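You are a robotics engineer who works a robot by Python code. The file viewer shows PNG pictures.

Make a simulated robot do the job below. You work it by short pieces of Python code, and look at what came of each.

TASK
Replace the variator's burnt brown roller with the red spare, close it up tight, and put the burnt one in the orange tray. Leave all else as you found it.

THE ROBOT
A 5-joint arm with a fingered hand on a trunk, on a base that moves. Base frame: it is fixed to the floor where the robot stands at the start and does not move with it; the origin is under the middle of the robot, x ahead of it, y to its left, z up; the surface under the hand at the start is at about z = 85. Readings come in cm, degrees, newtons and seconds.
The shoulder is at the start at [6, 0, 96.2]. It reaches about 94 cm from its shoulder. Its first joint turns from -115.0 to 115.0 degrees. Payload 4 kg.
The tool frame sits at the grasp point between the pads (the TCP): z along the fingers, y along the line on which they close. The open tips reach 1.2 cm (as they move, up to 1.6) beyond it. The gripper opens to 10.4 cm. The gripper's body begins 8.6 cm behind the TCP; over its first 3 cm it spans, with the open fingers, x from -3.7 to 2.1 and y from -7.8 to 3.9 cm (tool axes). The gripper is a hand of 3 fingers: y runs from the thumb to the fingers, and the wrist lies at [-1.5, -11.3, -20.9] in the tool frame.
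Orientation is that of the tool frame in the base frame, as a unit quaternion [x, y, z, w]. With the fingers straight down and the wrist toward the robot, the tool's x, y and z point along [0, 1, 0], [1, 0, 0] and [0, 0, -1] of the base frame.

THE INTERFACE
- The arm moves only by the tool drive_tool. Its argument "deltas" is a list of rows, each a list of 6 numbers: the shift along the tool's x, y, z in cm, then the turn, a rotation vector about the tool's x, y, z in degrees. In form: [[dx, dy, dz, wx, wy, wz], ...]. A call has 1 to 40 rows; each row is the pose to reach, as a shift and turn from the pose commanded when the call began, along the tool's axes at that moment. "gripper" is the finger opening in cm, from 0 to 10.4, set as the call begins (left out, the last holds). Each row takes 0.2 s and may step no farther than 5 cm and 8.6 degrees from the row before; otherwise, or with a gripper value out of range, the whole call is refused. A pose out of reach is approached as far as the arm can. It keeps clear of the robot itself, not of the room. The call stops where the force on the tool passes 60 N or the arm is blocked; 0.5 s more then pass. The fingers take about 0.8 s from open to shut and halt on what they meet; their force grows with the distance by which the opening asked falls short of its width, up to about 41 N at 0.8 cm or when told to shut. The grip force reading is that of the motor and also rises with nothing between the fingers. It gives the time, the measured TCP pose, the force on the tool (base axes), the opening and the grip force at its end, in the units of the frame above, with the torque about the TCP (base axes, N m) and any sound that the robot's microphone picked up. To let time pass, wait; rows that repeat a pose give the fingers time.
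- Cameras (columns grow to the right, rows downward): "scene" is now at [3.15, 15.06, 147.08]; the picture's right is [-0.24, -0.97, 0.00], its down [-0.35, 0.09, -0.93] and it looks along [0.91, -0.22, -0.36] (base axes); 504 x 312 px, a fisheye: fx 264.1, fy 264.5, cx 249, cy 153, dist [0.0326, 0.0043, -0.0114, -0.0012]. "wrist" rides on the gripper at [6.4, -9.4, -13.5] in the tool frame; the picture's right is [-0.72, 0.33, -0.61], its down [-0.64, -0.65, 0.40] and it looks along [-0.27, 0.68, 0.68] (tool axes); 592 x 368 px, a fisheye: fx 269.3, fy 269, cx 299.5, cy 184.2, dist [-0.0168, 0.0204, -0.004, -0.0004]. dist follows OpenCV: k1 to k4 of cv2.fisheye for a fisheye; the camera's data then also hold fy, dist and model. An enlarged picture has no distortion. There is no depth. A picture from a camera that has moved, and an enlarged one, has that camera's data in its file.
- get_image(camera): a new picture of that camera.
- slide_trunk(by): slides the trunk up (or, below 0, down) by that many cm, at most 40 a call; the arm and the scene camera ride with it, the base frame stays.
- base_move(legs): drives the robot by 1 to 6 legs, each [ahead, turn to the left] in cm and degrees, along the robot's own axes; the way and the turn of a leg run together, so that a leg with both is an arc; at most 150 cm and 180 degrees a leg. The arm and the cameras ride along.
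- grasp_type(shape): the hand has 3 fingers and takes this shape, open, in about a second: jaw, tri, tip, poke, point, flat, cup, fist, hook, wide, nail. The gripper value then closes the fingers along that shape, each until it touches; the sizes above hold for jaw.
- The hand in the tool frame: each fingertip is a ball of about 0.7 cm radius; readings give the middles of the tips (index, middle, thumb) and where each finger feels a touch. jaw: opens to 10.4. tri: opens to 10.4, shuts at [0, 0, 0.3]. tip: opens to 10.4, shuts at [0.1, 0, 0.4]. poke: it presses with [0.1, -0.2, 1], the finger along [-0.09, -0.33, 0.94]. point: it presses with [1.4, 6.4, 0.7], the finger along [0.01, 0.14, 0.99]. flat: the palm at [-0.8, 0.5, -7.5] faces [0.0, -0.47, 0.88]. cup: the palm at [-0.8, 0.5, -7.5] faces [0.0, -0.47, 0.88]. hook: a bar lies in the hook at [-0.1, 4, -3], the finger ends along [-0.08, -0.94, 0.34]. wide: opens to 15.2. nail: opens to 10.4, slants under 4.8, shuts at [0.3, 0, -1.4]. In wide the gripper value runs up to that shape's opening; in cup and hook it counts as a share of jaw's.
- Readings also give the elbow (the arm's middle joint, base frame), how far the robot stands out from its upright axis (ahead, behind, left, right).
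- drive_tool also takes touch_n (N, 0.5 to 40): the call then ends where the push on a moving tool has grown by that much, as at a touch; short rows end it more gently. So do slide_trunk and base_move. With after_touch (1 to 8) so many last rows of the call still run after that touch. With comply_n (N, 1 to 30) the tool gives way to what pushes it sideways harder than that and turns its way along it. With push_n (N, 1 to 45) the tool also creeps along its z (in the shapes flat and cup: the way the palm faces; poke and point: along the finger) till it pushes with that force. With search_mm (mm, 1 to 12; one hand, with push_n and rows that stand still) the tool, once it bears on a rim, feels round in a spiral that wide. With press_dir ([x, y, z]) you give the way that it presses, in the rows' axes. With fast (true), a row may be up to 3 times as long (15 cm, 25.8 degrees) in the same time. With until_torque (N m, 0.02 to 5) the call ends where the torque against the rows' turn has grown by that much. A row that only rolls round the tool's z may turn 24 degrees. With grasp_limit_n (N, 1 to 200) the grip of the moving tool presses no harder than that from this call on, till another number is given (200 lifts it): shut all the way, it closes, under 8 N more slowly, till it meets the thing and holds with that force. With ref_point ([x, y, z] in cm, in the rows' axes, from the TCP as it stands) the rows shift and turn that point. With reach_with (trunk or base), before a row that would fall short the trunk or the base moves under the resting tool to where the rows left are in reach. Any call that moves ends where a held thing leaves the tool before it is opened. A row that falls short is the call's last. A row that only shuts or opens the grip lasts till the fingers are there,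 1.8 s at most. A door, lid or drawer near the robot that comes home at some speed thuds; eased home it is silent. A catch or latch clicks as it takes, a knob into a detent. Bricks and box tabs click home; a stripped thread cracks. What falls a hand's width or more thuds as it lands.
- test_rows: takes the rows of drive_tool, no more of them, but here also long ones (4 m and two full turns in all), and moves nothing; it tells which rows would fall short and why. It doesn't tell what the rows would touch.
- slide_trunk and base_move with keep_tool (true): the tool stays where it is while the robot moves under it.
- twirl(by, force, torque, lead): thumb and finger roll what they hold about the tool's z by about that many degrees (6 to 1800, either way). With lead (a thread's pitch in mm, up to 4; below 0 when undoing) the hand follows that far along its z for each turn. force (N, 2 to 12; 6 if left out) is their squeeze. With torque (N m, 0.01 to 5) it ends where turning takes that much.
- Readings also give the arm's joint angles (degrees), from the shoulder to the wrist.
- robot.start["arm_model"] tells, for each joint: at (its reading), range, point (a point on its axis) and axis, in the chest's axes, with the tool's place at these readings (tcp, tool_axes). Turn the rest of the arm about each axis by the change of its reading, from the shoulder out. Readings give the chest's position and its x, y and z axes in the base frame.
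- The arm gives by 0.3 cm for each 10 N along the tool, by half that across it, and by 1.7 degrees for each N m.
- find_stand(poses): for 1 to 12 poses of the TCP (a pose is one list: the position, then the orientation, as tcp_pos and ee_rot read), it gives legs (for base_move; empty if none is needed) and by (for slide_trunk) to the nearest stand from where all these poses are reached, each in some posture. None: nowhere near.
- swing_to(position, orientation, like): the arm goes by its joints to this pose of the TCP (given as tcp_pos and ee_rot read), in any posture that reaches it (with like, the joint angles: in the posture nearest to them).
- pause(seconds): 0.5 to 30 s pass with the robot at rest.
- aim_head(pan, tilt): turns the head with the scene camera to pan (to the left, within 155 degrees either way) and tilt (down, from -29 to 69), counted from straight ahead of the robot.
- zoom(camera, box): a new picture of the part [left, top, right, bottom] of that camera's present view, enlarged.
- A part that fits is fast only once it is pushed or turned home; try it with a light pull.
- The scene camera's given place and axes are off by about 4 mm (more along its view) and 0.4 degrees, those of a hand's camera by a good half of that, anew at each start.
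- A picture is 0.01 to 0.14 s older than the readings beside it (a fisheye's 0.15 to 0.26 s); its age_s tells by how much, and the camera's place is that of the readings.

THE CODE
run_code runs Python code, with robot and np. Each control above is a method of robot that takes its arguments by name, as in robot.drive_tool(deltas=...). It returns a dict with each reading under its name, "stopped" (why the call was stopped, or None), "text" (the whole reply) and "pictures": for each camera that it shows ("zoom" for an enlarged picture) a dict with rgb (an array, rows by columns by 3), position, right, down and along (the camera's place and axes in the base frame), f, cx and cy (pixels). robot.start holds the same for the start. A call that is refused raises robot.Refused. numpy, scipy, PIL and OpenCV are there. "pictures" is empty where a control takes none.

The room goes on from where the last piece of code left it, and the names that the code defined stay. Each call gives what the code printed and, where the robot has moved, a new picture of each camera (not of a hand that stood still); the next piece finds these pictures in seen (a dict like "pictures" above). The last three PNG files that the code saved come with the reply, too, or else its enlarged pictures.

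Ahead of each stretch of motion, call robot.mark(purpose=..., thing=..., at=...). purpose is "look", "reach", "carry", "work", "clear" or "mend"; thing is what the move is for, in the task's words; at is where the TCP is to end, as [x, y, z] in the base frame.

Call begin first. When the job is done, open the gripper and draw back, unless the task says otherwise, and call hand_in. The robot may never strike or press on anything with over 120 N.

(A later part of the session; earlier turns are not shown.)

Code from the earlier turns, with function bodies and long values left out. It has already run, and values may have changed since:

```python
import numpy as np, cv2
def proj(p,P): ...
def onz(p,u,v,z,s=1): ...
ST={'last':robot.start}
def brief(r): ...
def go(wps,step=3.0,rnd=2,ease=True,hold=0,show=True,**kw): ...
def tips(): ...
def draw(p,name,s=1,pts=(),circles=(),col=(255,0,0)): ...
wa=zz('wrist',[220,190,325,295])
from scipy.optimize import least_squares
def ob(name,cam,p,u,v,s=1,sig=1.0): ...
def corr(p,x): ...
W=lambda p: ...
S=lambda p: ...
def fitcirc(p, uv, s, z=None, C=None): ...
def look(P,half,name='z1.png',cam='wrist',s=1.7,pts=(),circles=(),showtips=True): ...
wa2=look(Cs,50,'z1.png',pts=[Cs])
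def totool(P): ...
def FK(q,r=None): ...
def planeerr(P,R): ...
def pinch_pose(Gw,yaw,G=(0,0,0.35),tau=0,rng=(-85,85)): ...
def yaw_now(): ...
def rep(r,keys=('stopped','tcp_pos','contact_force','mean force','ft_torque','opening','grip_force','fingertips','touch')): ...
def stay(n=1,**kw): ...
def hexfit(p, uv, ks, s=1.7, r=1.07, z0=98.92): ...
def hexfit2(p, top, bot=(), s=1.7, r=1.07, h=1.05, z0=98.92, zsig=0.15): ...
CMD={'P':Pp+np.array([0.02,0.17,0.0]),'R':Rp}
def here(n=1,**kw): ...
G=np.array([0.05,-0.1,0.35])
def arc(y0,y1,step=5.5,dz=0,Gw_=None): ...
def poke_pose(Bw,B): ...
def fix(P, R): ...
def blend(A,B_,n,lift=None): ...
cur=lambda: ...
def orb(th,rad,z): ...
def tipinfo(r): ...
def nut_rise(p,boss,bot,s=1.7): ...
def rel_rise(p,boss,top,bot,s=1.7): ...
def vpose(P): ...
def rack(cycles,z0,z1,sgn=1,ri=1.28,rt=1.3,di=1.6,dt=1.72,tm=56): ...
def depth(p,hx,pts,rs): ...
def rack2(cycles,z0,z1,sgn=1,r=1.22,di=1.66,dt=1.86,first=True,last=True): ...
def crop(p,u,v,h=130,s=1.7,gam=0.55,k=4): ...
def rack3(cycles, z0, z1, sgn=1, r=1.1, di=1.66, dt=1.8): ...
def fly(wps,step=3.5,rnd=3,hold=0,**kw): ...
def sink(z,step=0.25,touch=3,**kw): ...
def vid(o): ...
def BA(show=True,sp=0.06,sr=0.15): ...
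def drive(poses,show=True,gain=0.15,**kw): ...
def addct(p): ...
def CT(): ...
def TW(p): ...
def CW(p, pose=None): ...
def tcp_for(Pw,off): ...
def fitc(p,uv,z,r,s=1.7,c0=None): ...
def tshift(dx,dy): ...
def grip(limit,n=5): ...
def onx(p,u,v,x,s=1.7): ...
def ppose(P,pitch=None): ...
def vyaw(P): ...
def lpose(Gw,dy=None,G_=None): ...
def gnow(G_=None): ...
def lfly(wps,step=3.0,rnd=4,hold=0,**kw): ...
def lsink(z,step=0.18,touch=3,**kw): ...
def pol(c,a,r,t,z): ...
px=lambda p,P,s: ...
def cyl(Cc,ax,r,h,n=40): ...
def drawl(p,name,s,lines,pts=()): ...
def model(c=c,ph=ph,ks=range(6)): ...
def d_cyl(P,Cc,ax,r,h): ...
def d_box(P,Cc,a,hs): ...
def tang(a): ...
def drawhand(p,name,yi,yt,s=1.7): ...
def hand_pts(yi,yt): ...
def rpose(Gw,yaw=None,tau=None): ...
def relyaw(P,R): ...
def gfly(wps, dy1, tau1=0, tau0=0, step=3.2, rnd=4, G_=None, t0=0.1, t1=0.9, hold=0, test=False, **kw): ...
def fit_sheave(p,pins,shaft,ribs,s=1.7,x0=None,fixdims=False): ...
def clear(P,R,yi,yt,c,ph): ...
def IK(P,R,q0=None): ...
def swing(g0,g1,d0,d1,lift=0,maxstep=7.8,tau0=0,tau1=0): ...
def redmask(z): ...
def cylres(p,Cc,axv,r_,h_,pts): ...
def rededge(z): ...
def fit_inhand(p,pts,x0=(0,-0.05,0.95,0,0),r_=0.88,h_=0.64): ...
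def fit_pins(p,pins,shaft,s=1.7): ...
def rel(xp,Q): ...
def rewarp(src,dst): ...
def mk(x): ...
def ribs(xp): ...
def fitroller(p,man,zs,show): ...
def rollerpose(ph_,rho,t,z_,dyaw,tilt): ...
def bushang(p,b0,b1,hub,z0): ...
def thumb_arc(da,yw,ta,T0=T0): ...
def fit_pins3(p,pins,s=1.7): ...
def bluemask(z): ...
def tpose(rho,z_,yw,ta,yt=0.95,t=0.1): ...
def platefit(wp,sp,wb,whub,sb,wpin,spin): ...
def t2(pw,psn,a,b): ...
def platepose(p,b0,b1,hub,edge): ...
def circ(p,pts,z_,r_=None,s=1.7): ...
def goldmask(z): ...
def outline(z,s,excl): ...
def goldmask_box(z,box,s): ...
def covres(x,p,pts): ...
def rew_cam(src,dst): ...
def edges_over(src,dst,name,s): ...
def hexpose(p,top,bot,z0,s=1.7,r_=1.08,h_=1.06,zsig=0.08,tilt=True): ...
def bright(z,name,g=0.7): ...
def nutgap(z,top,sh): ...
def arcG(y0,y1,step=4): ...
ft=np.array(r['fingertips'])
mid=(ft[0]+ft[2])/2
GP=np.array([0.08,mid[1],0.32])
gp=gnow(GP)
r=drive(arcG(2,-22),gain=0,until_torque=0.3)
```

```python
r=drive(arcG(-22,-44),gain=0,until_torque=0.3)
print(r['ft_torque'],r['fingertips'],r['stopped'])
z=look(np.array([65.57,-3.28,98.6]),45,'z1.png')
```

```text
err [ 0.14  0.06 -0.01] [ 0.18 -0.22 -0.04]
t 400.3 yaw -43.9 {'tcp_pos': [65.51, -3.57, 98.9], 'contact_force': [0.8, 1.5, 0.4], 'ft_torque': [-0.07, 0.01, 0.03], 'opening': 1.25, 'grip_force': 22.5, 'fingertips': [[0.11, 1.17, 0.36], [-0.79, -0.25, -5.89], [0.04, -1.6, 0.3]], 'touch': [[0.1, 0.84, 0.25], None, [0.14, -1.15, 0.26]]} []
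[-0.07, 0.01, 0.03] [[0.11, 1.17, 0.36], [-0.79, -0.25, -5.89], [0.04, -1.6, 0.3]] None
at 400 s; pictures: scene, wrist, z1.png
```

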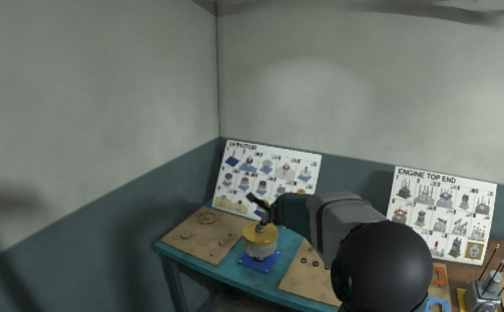

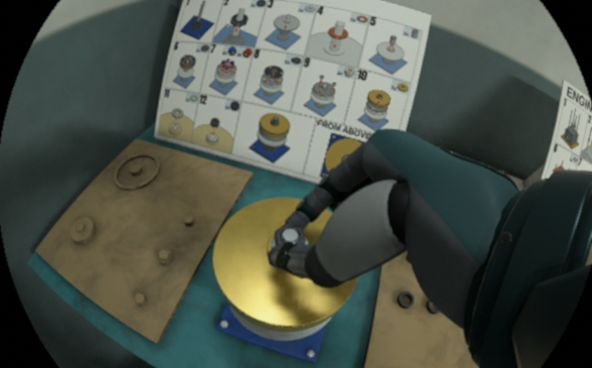

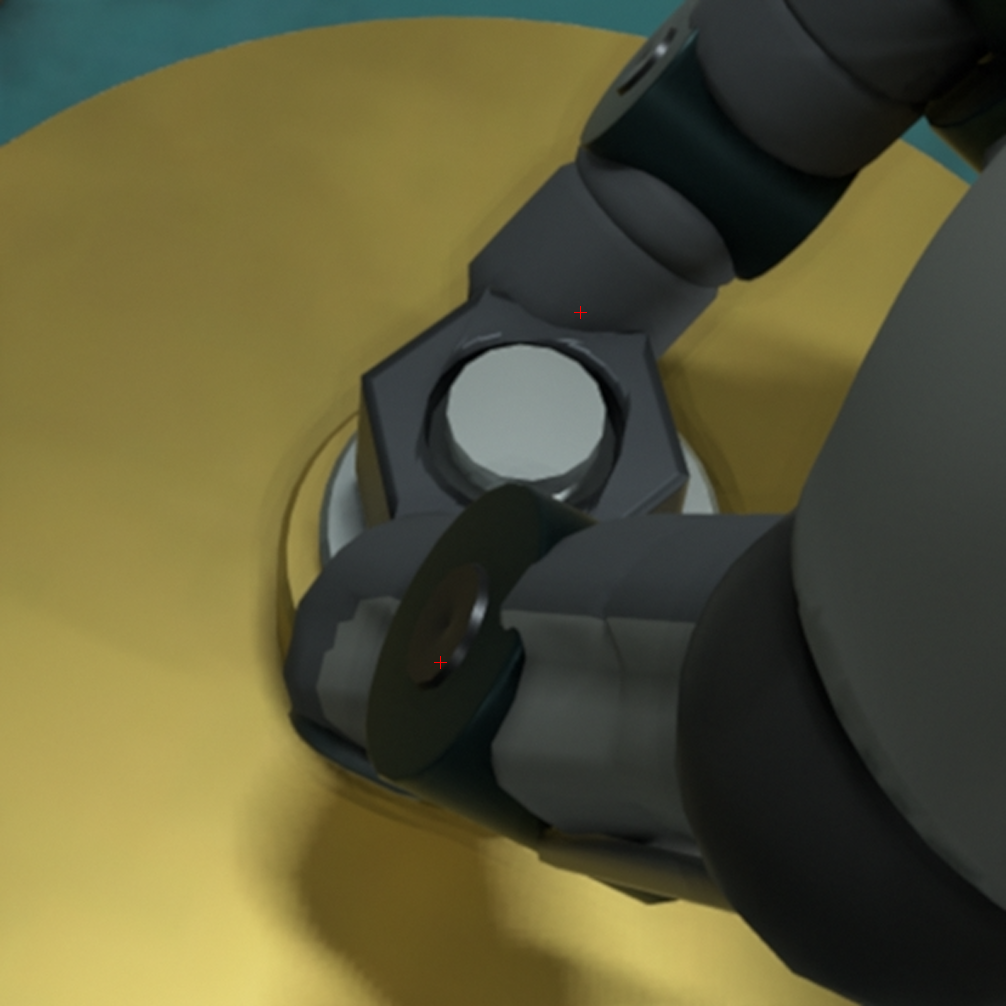

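```python
Gw=np.array([65.5,-3.3,98.68])
def back(y0,y1):
    n=int(np.ceil(abs(y1-y0)/5.4))
    ps=[(CMD['P'],CMD['R'])]*2+[pinch_pose(Gw,y0+(y1-y0)*i/n,G)[:2] for i in range(1,n+1)]
    return drive(ps,gain=0.15,gripper=2.8)
robot.mark(purpose='work',thing='nut',at=[65.57,-3.28,98.95])
r=back(-44,16.5)
z=look(np.array([65.57,-3.28,98.6]),45,'z1.png',showtips=False)
```

```text
err [0.03 0.21 0.06] [-0.3  -0.13 -0.04]
t 404.2 yaw 16.6 {'tcp_pos': [65.61, -3.02, 99.09], 'contact_force': [0.1, -0.7, -0.8], 'ft_torque': [0.0, -0.01, -0.01], 'opening': 2.84, 'grip_force': 0.1, 'fingertips': [[0.06, 2.1, 0.42], [-0.85, -0.42, -4.75], [0.02, -2.19, 0.3]]} []
at 404 s; pictures: scene, wrist, z1.png
```

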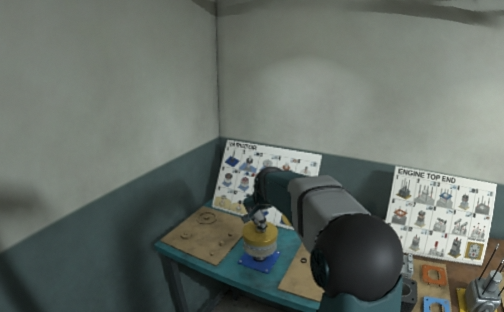

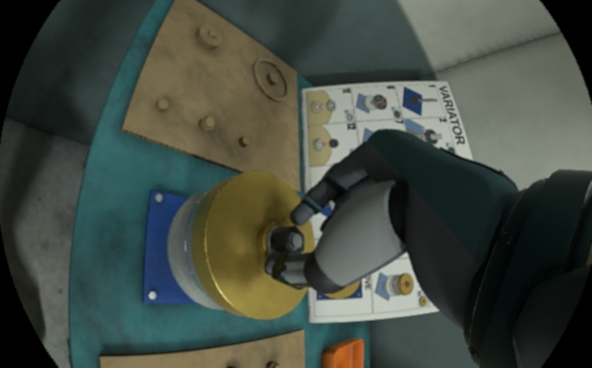

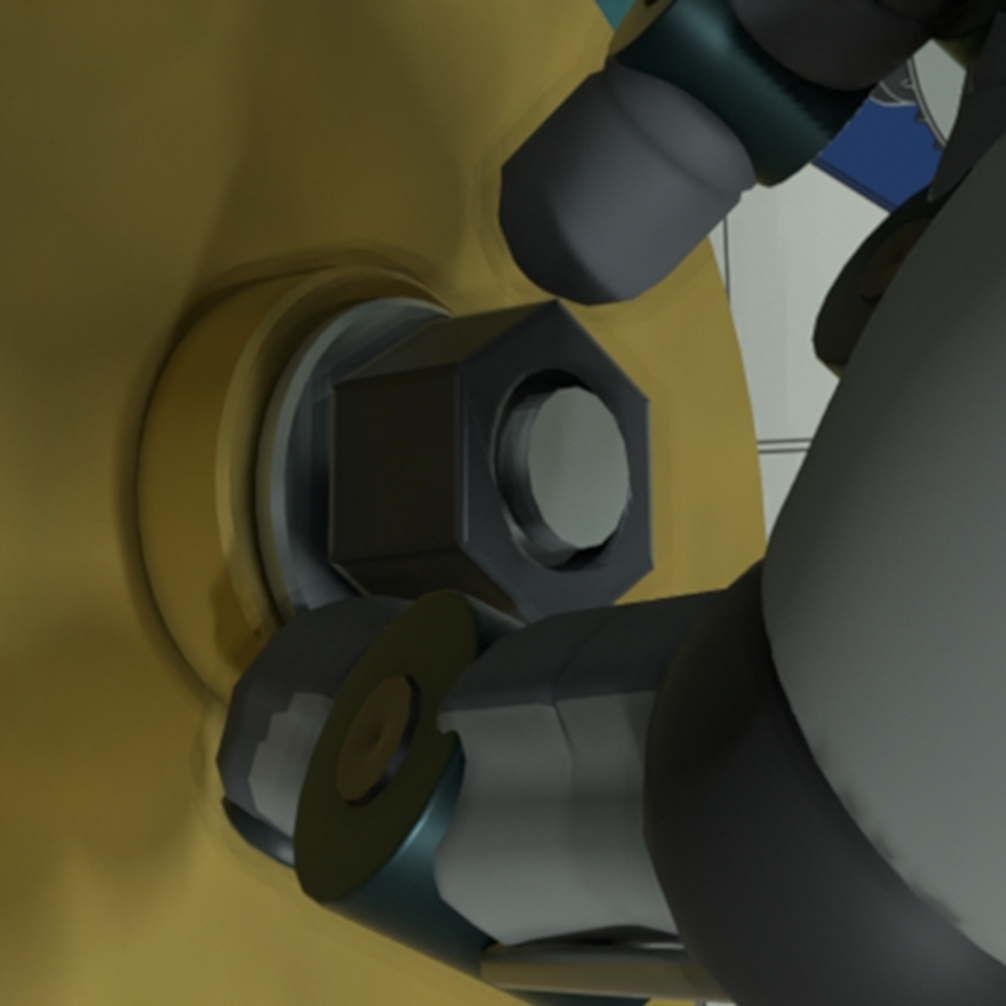

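```python
x=nutgap(z,[(556/1.0,299,0),(650,400,-1),(653,567,-2),(462,541,2),(459,365,1)],[(578,386),(612,408),(629,465),(612,528),(577,549),(543,523),(527,465),(543,406)])
```

```text
nut top above shaft end -0.165  corners at 49.2  r 1.099  res 3.7  shaft [65.58 -3.23]
at 404 s; pictures: none, as the robot has not moved
```

```python
P,R,_=pinch_pose(Gw,18.5,G)
r=drive([(P,R)]*4,gain=0,gripper=0,grasp_limit_n=22)
if r['grip_force']<12: r=here(3)
ft=np.array(r['fingertips']); mid=(ft[0]+ft[2])/2; print('mid',mid)
GP=np.array([0.08,mid[1],0.32]); gp=gnow(GP); print(gp)
r=drive(arcG(18.5,-14),gain=0,until_torque=0.3)
print(r['ft_torque'],r['fingertips'],r['stopped'])
z=look(np.array([65.57,-3.28,98.6]),45,'z1.png')
```

```text
err [0.06 0.15 0.04] [0.3  0.14 0.11]
t 405.5 yaw 18.3 {'tcp_pos': [65.64, -3.07, 99.07], 'contact_force': [-0.4, -0.7, 0.2], 'mean force': [-0.1, -0.38, 0.4], 'ft_torque': [-0.02, 0.0, 0.0], 'opening': 1.31, 'grip_force': 22.1, 'fingertips': [[0.15, 1.14, 0.42], [-0.9, -0.4, -4.92], [0.06, -1.66, 0.26]], 'touch': [[0.07, 0.68, 0.4], None, [0.03, -1.21, 0.2]]} []
mid [ 0.1  -0.26  0.34]
[65.34 -3.32 98.7 ]
   err [ 0.14  0.08 -0.11] [ 0.08  0.02 -0.01]
t 407.7 yaw -14.0 {'tcp_pos': [65.7, -3.41, 98.9], 'contact_force': [1.3, -1.5, -0.2], 'ft_torque': [-0.01, 0.0, 0.02], 'opening': 1.16, 'grip_force': 21.9, 'fingertips': [[0.15, 1.14, 0.42], [-0.88, -0.3, -5.9], [0.06, -1.66, 0.26]], 'touch': [[0.04, 0.81, 0.37], None, [-0.02, -1.19, 0.37]]} []
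[-0.01, 0.0, 0.02] [[0.15, 1.14, 0.42], [-0.88, -0.3, -5.9], [0.06, -1.66, 0.26]] None
at 408 s; pictures: scene, wrist, z1.png
```

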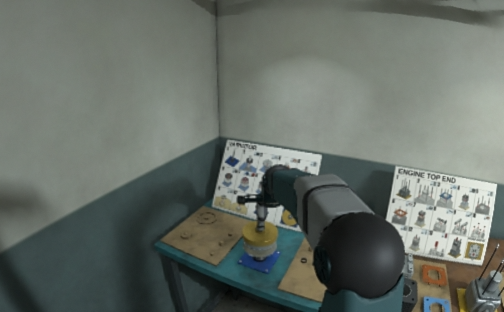

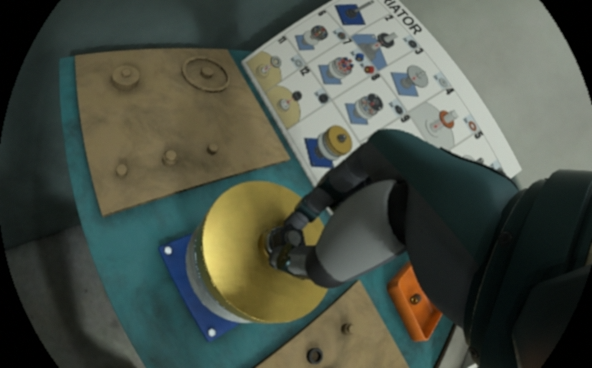

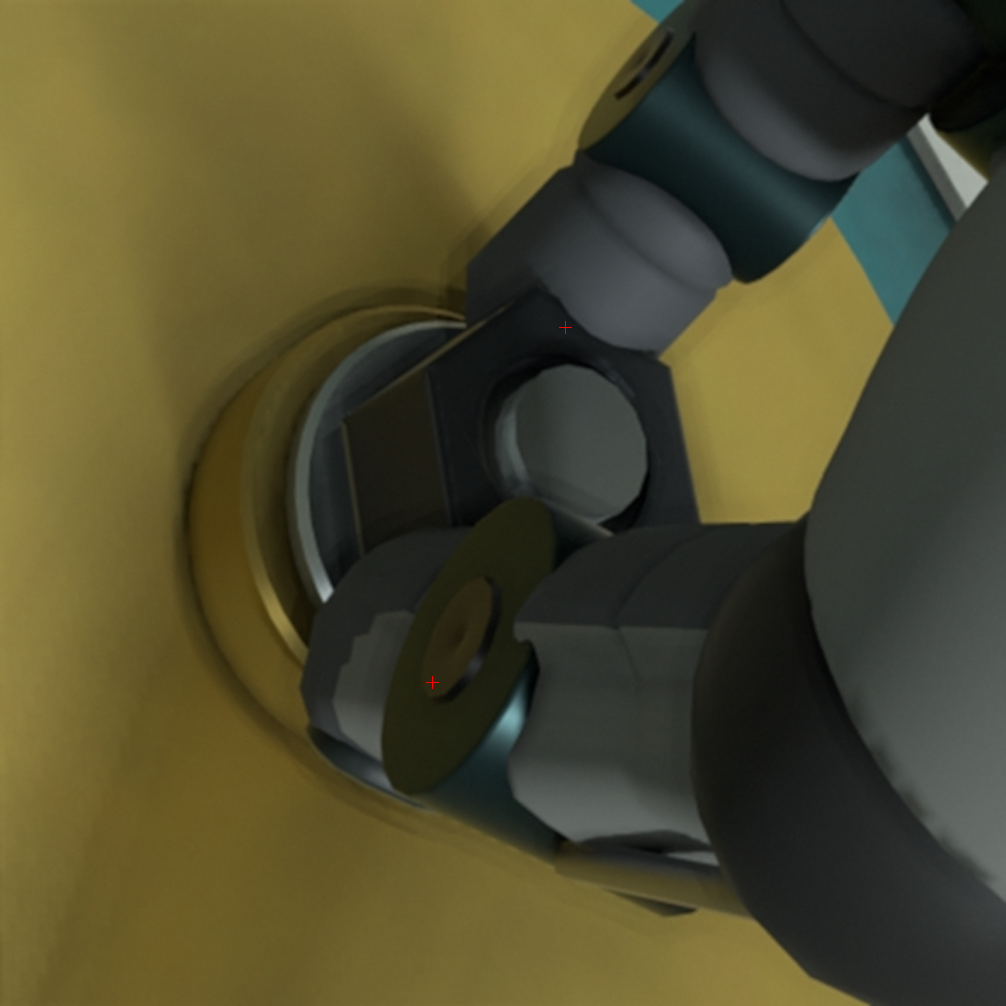

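```python
r=drive(arcG(-14,-44),gain=0,until_torque=0.3)
print(r['ft_torque'],r['fingertips'],r['stopped'])
z=look(np.array([65.57,-3.28,98.6]),45,'z1.png',showtips=False)
```

```text
err [ 0.09  0.07 -0.04] [ 0.16 -0.34 -0.16]
t 409.6 yaw -43.8 {'tcp_pos': [65.44, -3.6, 98.88], 'contact_force': [2.0, -1.0, 0.0], 'ft_torque': [-0.06, -0.02, 0.02], 'opening': 1.09, 'grip_force': 22.2, 'fingertips': [[0.13, 1.15, 0.45], [-0.88, -0.3, -5.9], [0.13, -1.67, 0.3]], 'touch': [[0.14, 0.75, 0.32], None, [0.2, -1.1, 0.28]]} []
[-0.06, -0.02, 0.02] [[0.13, 1.15, 0.45], [-0.88, -0.3, -5.9], [0.13, -1.67, 0.3]] None
at 410 s; pictures: scene, wrist, z1.png
```

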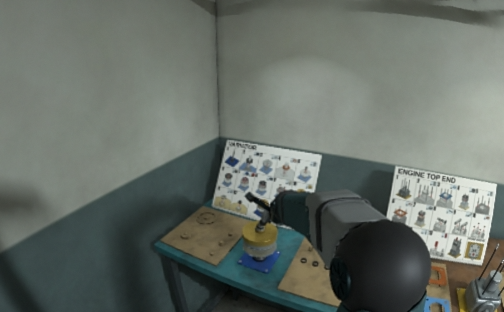

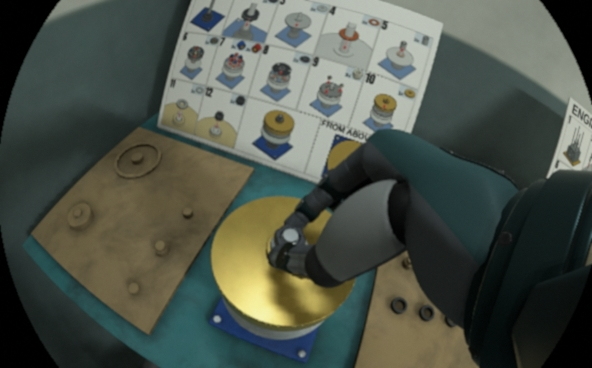

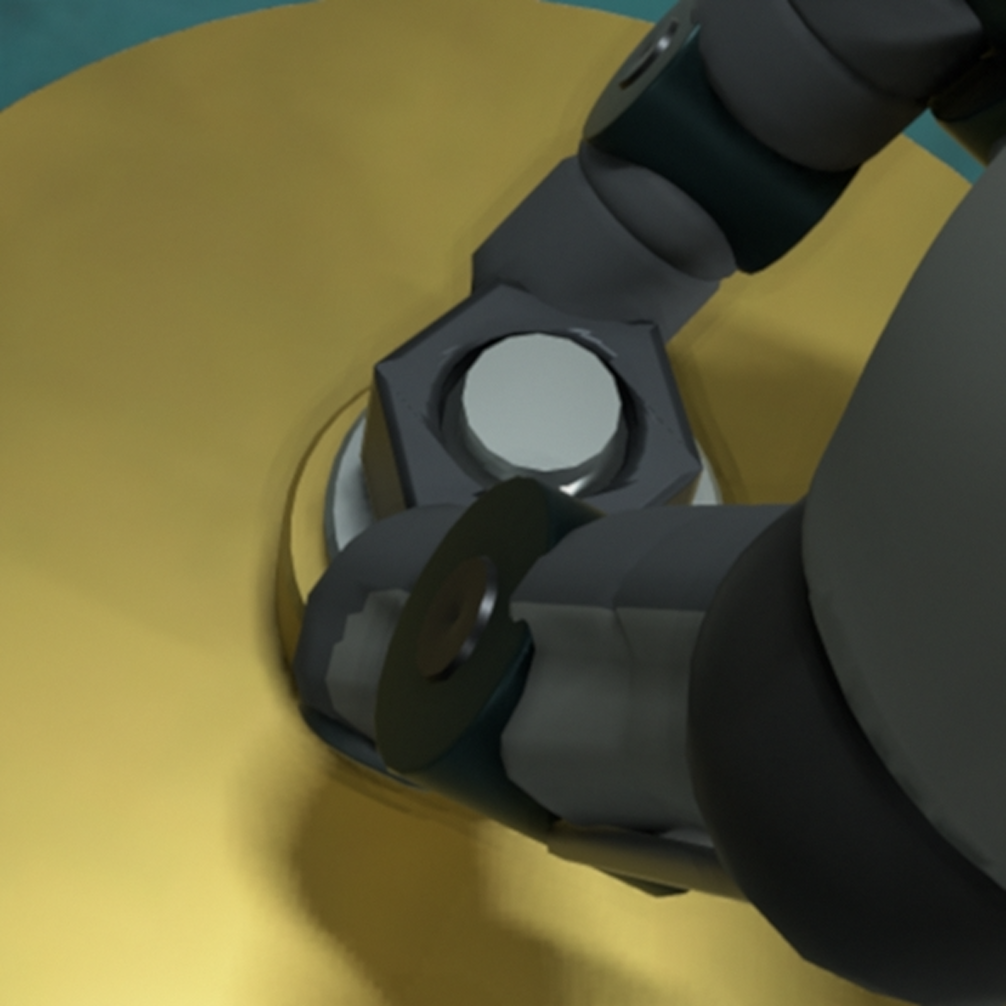

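```python
r=back(-44,18)
z=look(np.array([65.57,-3.28,98.3]),35,'z1.png',showtips=False)
bright(z,'z2.png')
for n,p in (('wa',wa),('wa2',wa2)):
    print(n,p['position'],p['rgb'].shape,p['f'])
from PIL import Image
Image.fromarray(wa['rgb']).resize((1006,int(1006*wa['rgb'].shape[0]/wa['rgb'].shape[1]))).save('z3.png')
```

```text
err [0.14 0.15 0.01] [ 0.22 -0.03 -0.22]
t 413.7 yaw 18.1 {'tcp_pos': [65.72, -3.07, 99.04], 'contact_force': [-0.6, -0.1, 0.4], 'ft_torque': [0.02, -0.01, 0.0], 'opening': 2.73, 'grip_force': 0.0, 'fingertips': [[0.02, 2.19, 0.43], [-0.91, -0.43, -4.82], [-0.02, -2.18, 0.34]]} []
wa [ 56.67   3.38 115.86] (592, 592, 3) 1374.1
wa2 [ 56.52   3.87 112.45] (592, 592, 3) 1485.7
at 414 s; pictures: scene, wrist, z1.png, z2.png, z3.png
```

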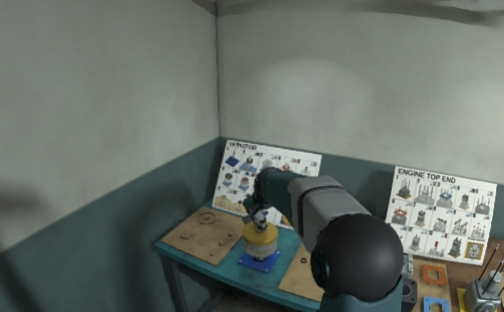

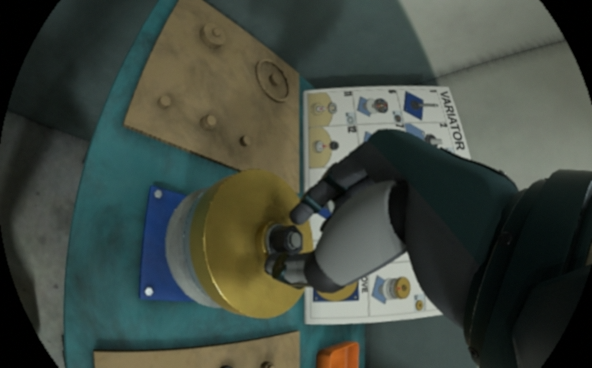

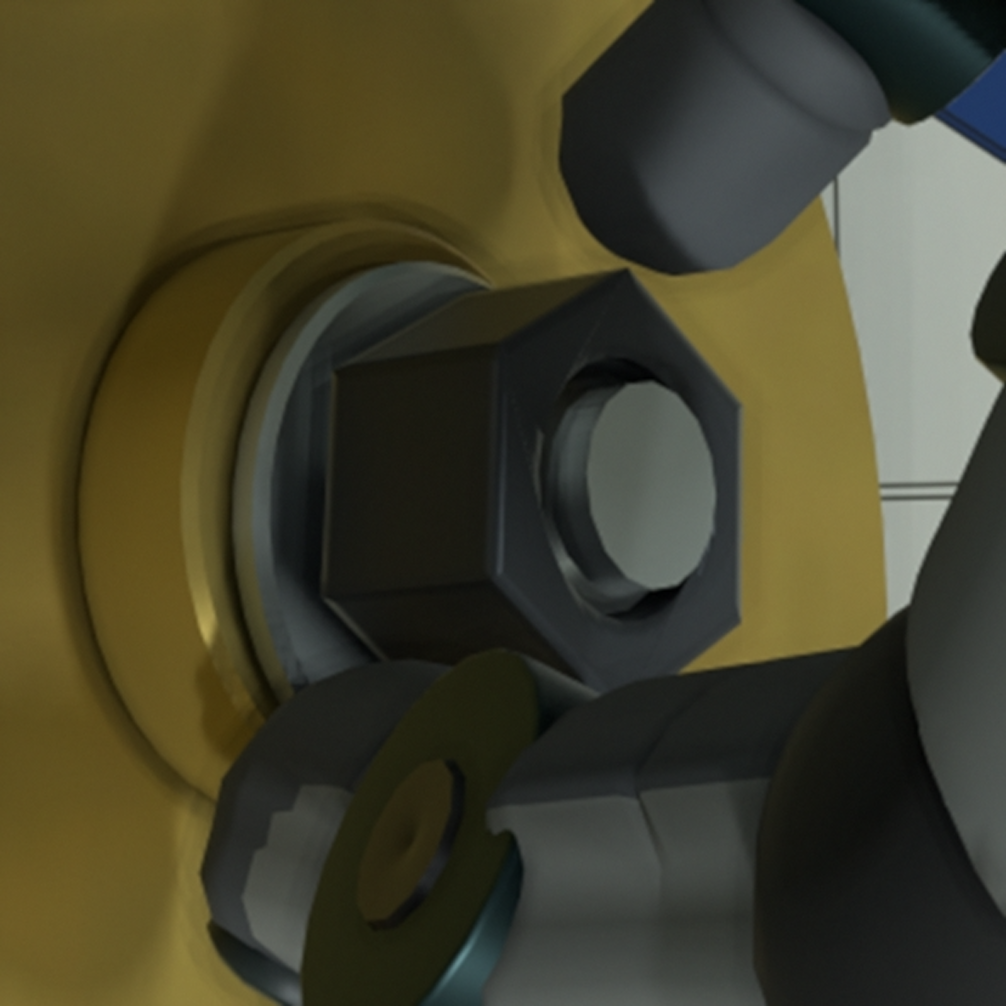

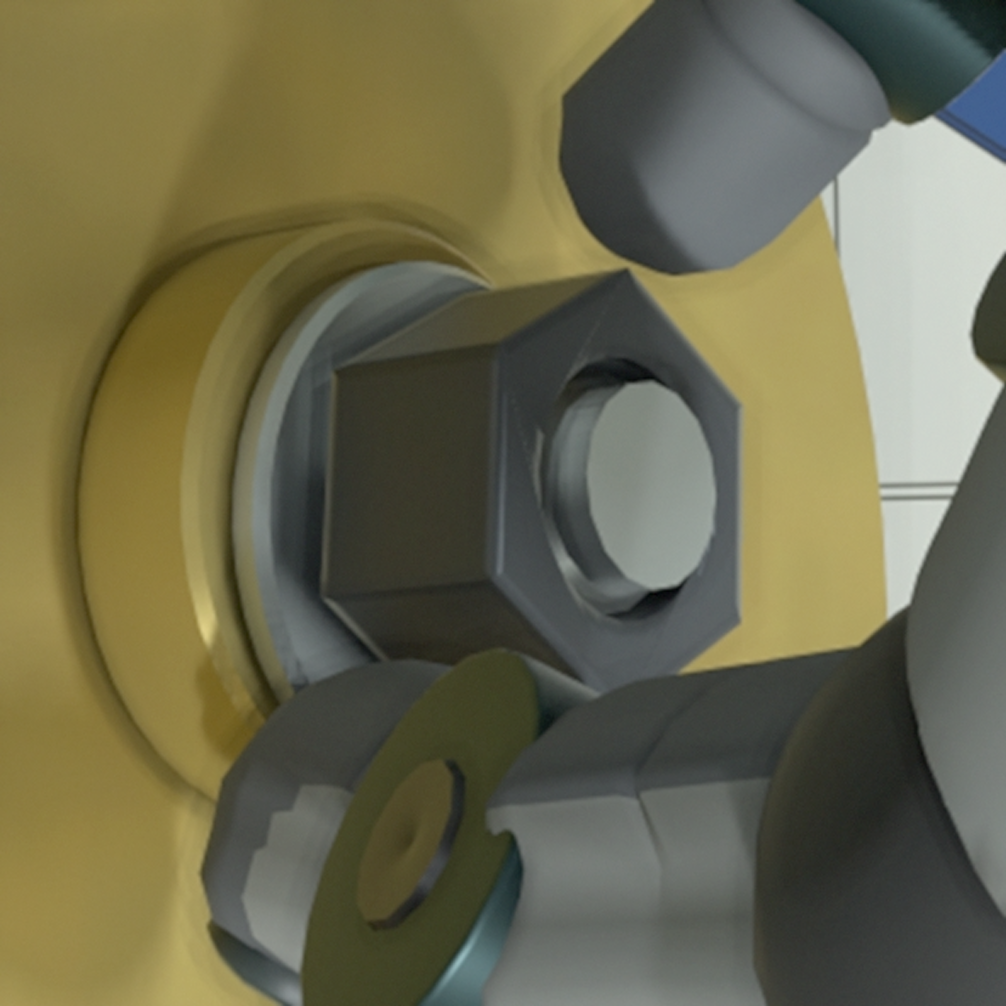

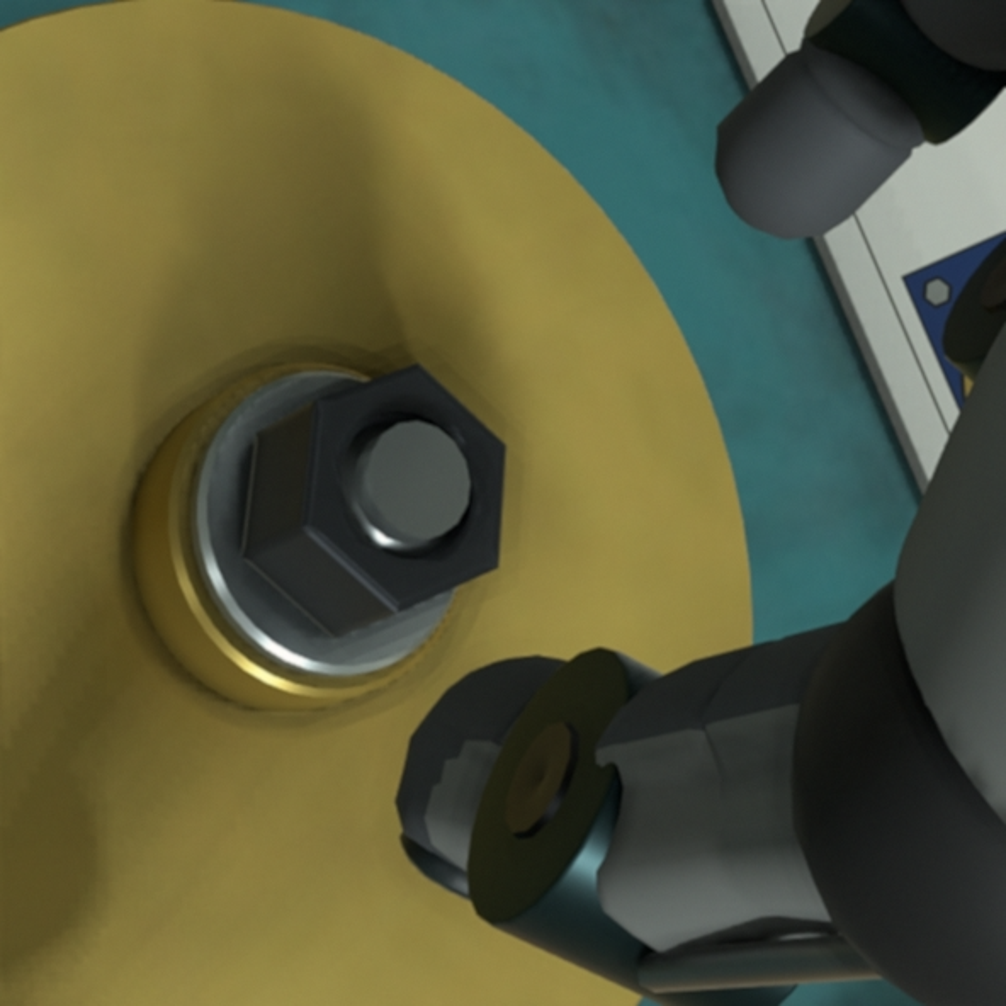

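```python
x=nutgap(z,[(627,268,0),(742,405,-1),(740,619,-2),(497,575,2),(498,346,1)],[(646,381),(692,405),(716,485),(698,560),(655,590),(610,560),(587,478),(604,406)])
zc=z
def crop(p,P,half,name,g=0.6):
    u,v=proj(W(p),P); im=p['rgb'].astype(float)/255
    u0,v0=int(u-half),int(v-half)
    c=(np.clip(im[max(v0,0):v0+2*half,max(u0,0):u0+2*half],0,1)**g*255).astype(np.uint8)
    Image.fromarray(c).resize((1000,1000),Image.BICUBIC).save(name); print(name,u0,v0,1000/(2*half))
crop(wa,np.array([65.57,-3.28,98.3]),125,'z1.png')
crop(wa2,np.array([65.57,-3.28,98.3]),160,'z2.png')
```

```text
nut top above shaft end -0.183  corners at 49.2  r -1.082  res 5.0  shaft [65.53 -3.27]
z1.png 104 178 4.0
z2.png 118 148 3.125
at 414 s; pictures: z1.png, z2.png
```

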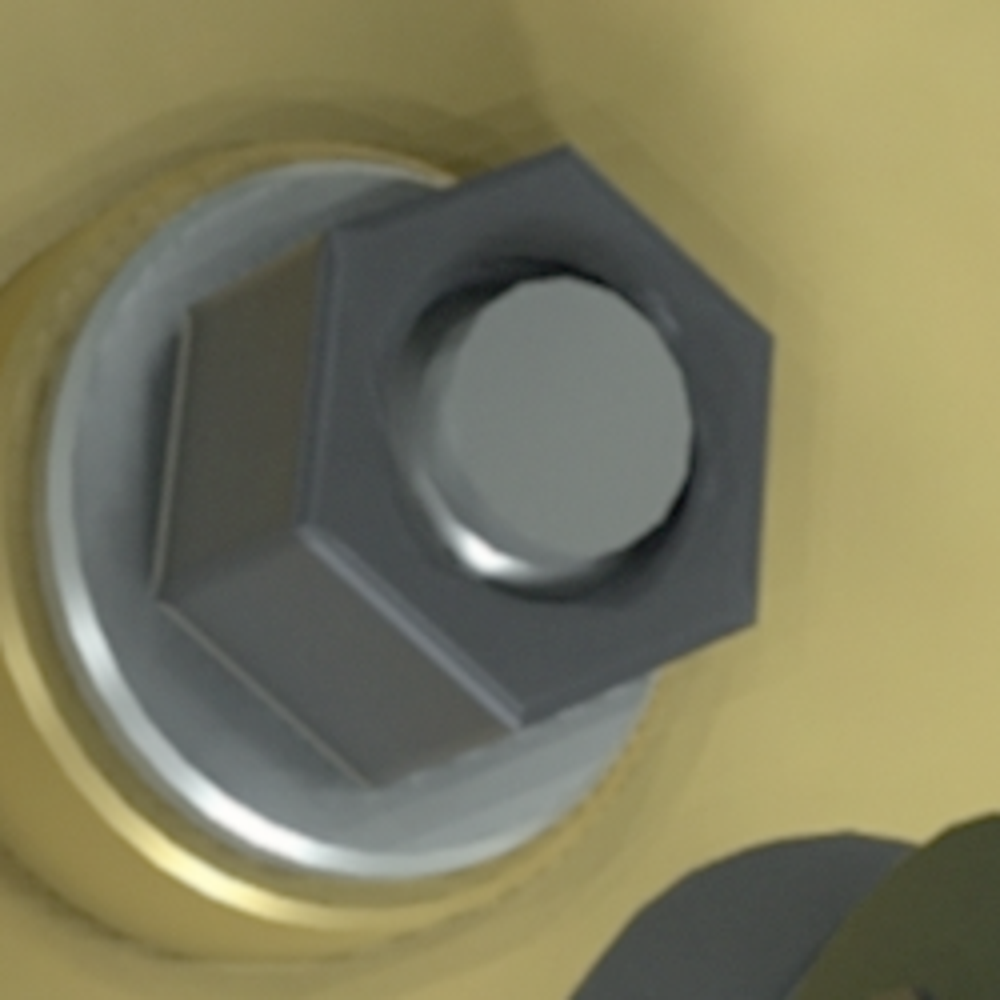

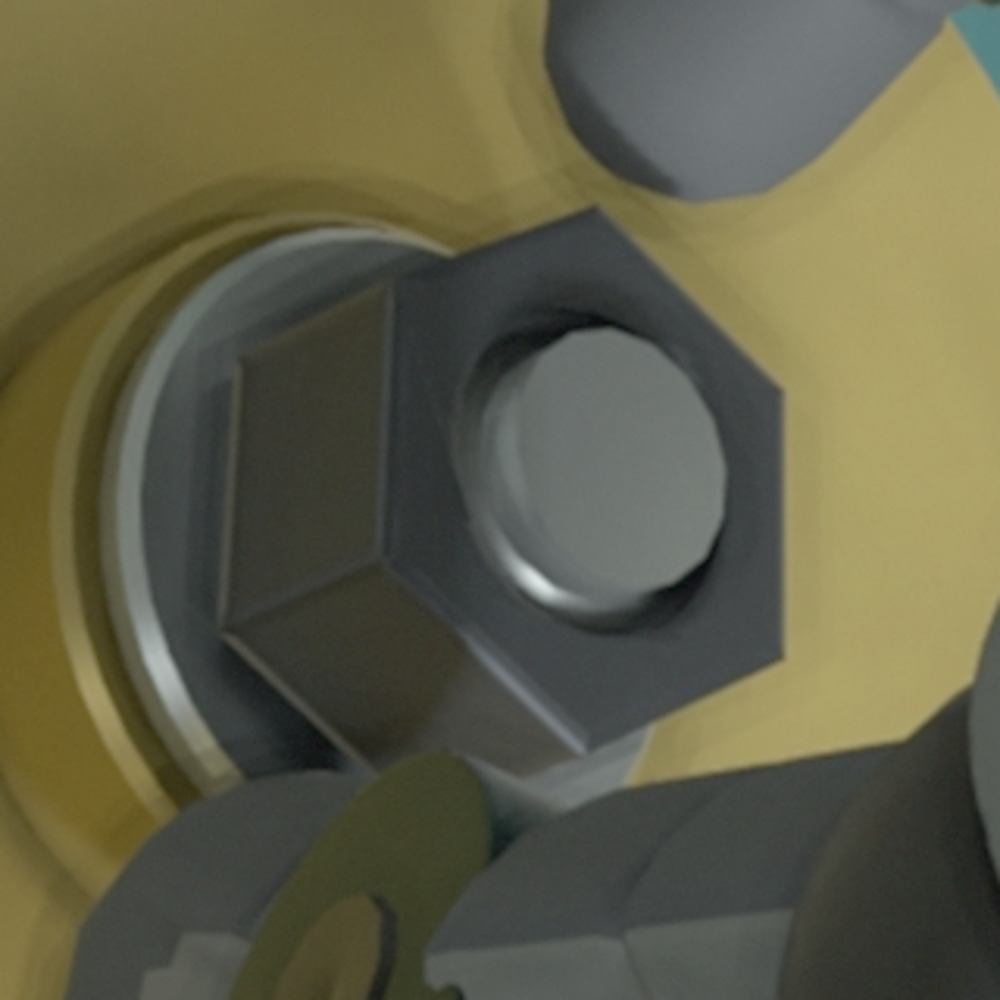

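```python
def cv(pts,u0,v0,s): 
    return [(((t[0]+.5)/s-.5+u0+.5)*1.7-.5,((t[1]+.5)/s-.5+v0+.5)*1.7-.5)+tuple(t[2:]) for t in pts]
t1=cv([(568,145,0),(775,338,-1),(757,622,-2),(524,724,3),(304,530,2),(332,232,1)],104,178,4.0)
s1=cv([(568,275),(650,316),(694,425),(660,522),(575,561),(480,520),(442,425),(478,318)],104,178,4.0)
x1=nutgap(wa,t1,s1)
t2=cv([(597,205,0),(784,390,-1),(785,659,-2),(588,750,3),(384,557,2),(392,280,1)],118,148,3.125)
s2=cv([(606,326),(682,366),(727,470),(700,558),(630,595),(545,555),(507,460),(535,362)],118,148,3.125)
x2=nutgap(wa2,t2,s2)
print(circ(W(wa),s1,99.17),circ(W(wa2),s2,99.17),circ(W(zc),[(646,381),(692,405),(716,485),(698,560),(655,590),(610,560),(587,478),(604,406)],99.17))
# washer's top edge and nut bottom, relative
def fitz(p,pts,c,r0,z0):
    def f(x):
        Q=np.array([onz(p,u,v,x[0],1.7)[:2] for u,v in pts]); return np.linalg.norm(Q-c,axis=1)-x[1]
    o=least_squares(f,[z0,r0]); return o.x,np.abs(o.fun).max()
c1=circ(W(wa),s1,99.17,0.515)[0]; c2=circ(W(wa2),s2,99.17,0.515)[0]; c3=circ(W(zc),[(646,381),(692,405),(716,485),(698,560),(655,590),(610,560),(587,478),(604,406)],99.17,0.515)[0]
print(fitz(W(wa),cv([(350,175),(200,225),(110,340),(72,500),(100,640),(200,780),(380,850),(520,820)],104,178,4.0),c1,1.3,97.8))
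print(fitz(W(wa2),cv([(350,240),(240,275),(165,380),(141,520),(165,640),(215,735)],118,148,3.125),c2,1.3,97.8))
print(fitz(W(zc),[(420,275),(345,310),(290,400),(272,500),(277,600),(300,670)],c3,1.3,97.8))
```

```text
nut top above shaft end -0.156  corners at 19.9  r 1.062  res 1.4  shaft [65.55 -3.03]
nut top above shaft end -0.161  corners at 19.2  r -1.076  res 2.1  shaft [65.46 -3.23]
(array([65.55, -3.03,  0.51]), np.float64(0.024)) (array([65.46, -3.23,  0.52]), np.float64(0.027)) (array([65.53, -3.27,  0.5 ]), np.float64(0.013))
(array([97.81,  1.25]), np.float64(0.021263030438928077))
(array([97.85,  1.27]), np.float64(0.014172624838648451))
(array([97.7 ,  1.16]), np.float64(0.07988669562172479))
at 414 s; pictures: none, as the robot has not moved
```

```python
robot.mark(purpose='work',thing='nut',at=[65.57,-3.28,98.95])
P,R,_=pinch_pose(Gw+np.array([0,0,-0.03]),19,G)
r=drive([(P,R)]*4,gain=0,gripper=0,grasp_limit_n=23)
if r['grip_force']<12: r=here(3)
ft=np.array(r['fingertips']); mid=(ft[0]+ft[2])/2; print('mid',mid)
GP=np.array([0.08,mid[1],0.32]); gp=gnow(GP); print(gp)
r=drive(arcG(19,-20),gain=0,until_torque=0.3)
print(r['ft_torque'],r['fingertips'],r['stopped'])
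z=look(np.array([65.57,-3.28,98.6]),45,'z1.png',showtips=False)
```

```text
err [0.14 0.13 0.05] [0.03 0.07 0.04]
t 415.0 yaw 18.9 {'tcp_pos': [65.72, -3.08, 99.05], 'contact_force': [-0.2, -0.9, -0.1], 'mean force': [0.01, -0.18, 0.49], 'ft_torque': [-0.02, -0.01, -0.01], 'opening': 1.05, 'grip_force': 23.2, 'fingertips': [[0.11, 1.1, 0.45], [-0.69, -0.41, -5.17], [-0.01, -1.57, 0.4]], 'touch': [[0.01, 0.81, 0.43], None, [0.04, -1.06, 0.25]]} []
mid [ 0.05 -0.23  0.43]
[65.36 -3.31 98.67]
   err [0.19 0.   0.05] [-0.12 -0.06 -0.04]
t 417.4 yaw -20.0 {'tcp_pos': [65.72, -3.52, 99.02], 'contact_force': [1.4, 0.1, -0.3], 'ft_torque': [-0.01, 0.0, 0.03], 'opening': 0.97, 'grip_force': 23.5, 'fingertips': [[0.11, 1.1, 0.45], [-0.87, -0.28, -5.79], [-0.01, -1.57, 0.4]], 'touch': [[-0.01, 0.8, 0.42], None, [-0.03, -1.07, 0.28]]} []
[-0.01, 0.0, 0.03] [[0.11, 1.1, 0.45], [-0.87, -0.28, -5.79], [-0.01, -1.57, 0.4]] None
at 417 s; pictures: scene, wrist, z1.png
```

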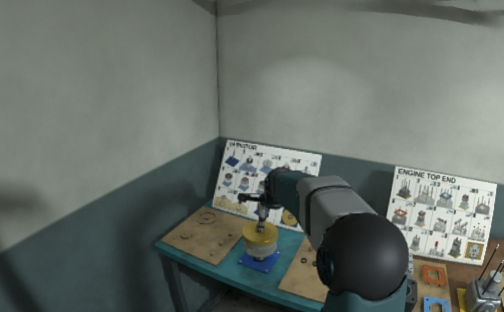

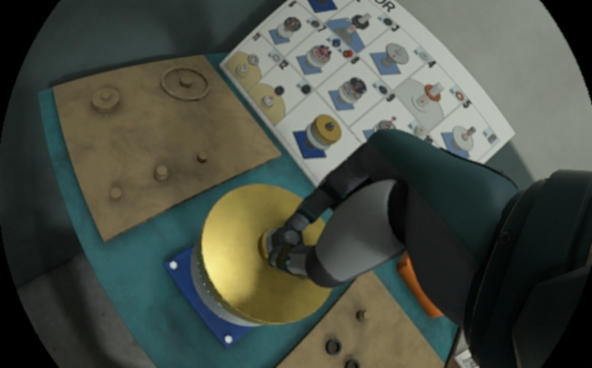

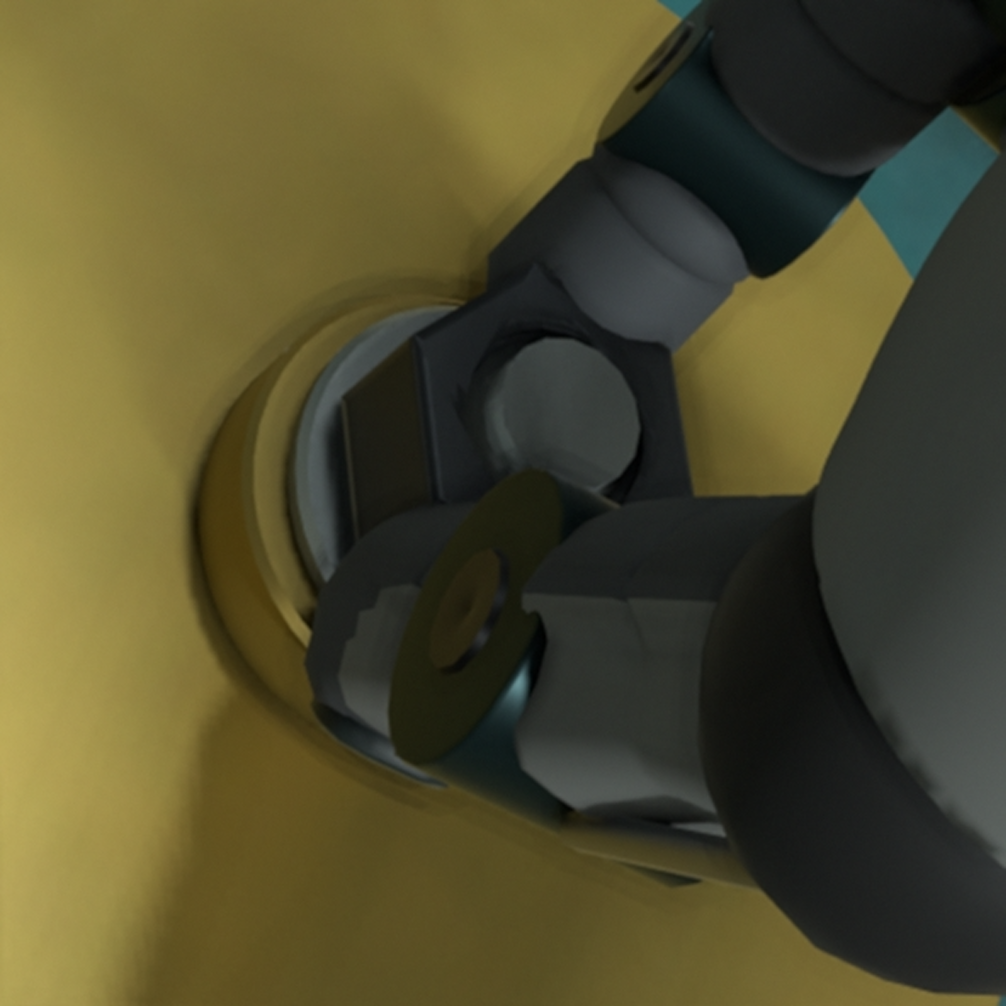

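```python
r=drive(arcG(-20,-44),gain=0,until_torque=0.3)
print(r['ft_torque'],r['fingertips'],r['stopped'])
z=look(np.array([65.57,-3.28,98.6]),45,'z1.png',showtips=False)
```

```text
err [0.13 0.11 0.01] [-0.15  0.2   0.08]
t 418.9 yaw -44.1 {'tcp_pos': [65.49, -3.54, 98.9], 'contact_force': [3.5, -1.5, 0.8], 'ft_torque': [-0.06, -0.01, 0.03], 'opening': 0.97, 'grip_force': 22.9, 'fingertips': [[0.06, 1.18, 0.39], [-0.87, -0.28, -5.79], [-0.01, -1.57, 0.4]], 'touch': [[-0.04, 0.74, 0.39], None, [0.01, -1.13, 0.3]]} []
[-0.06, -0.01, 0.03] [[0.06, 1.18, 0.39], [-0.87, -0.28, -5.79], [-0.01, -1.57, 0.4]] None
at 419 s; pictures: scene, wrist, z1.png
```

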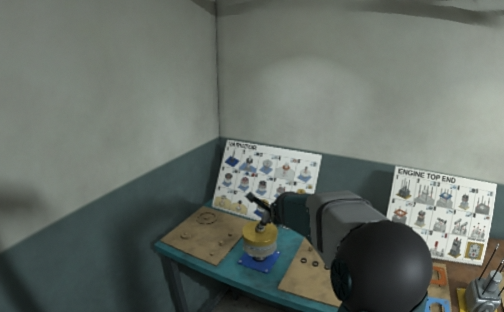

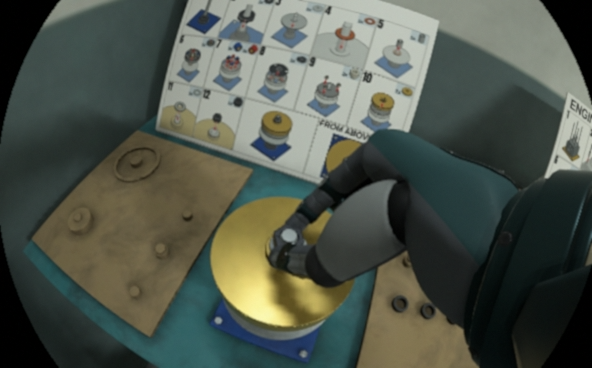

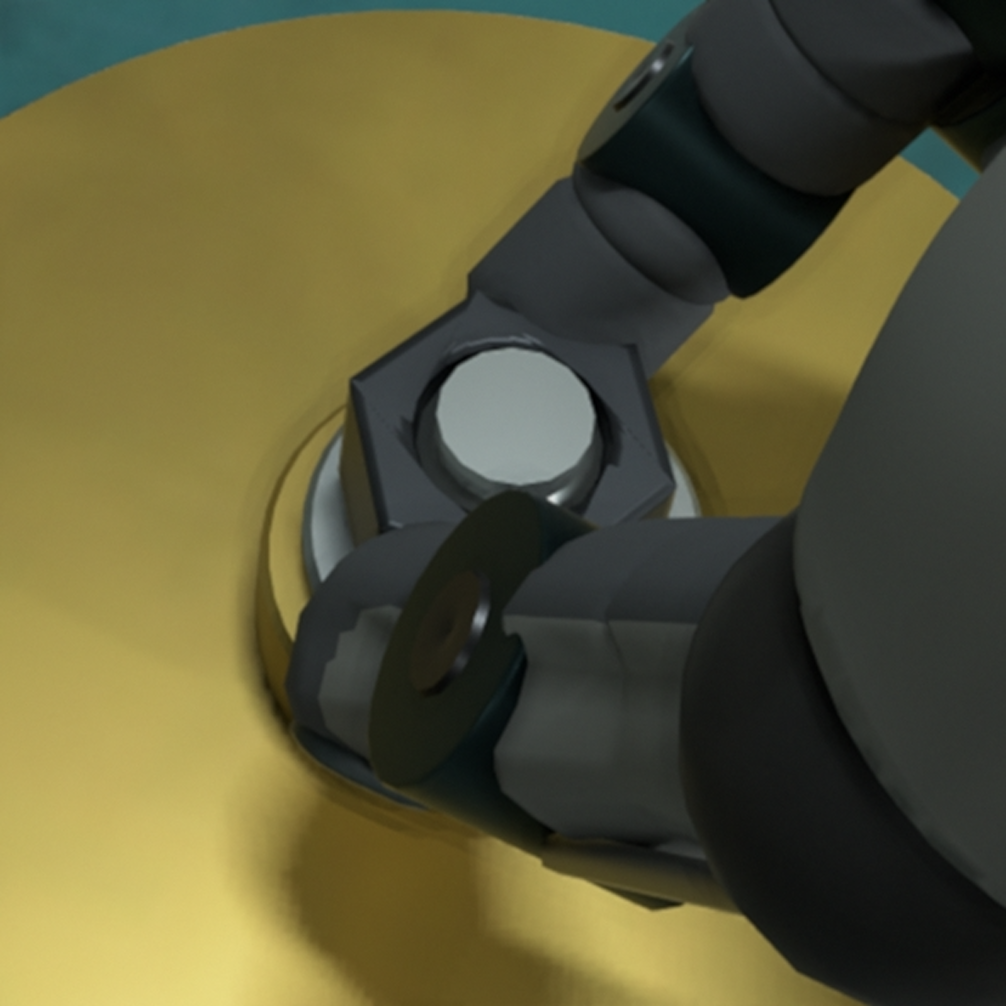

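```python
r=back(-44,18)
z=look(np.array([65.57,-3.28,98.3]),35,'z1.png',showtips=False)
zd=z
bright(z,'z1.png')
```

```text
err [-0.07  0.04  0.05] [-0.01  0.02 -0.09]
t 422.8 yaw 18.1 {'tcp_pos': [65.51, -3.18, 99.08], 'contact_force': [0.1, 0.0, 0.0], 'ft_torque': [-0.01, -0.03, 0.0], 'opening': 2.74, 'grip_force': 0.1, 'fingertips': [[-0.01, 2.13, 0.42], [-0.89, -0.45, -4.84], [0.01, -2.21, 0.31]]} []
at 423 s; pictures: scene, wrist, z1.png
```

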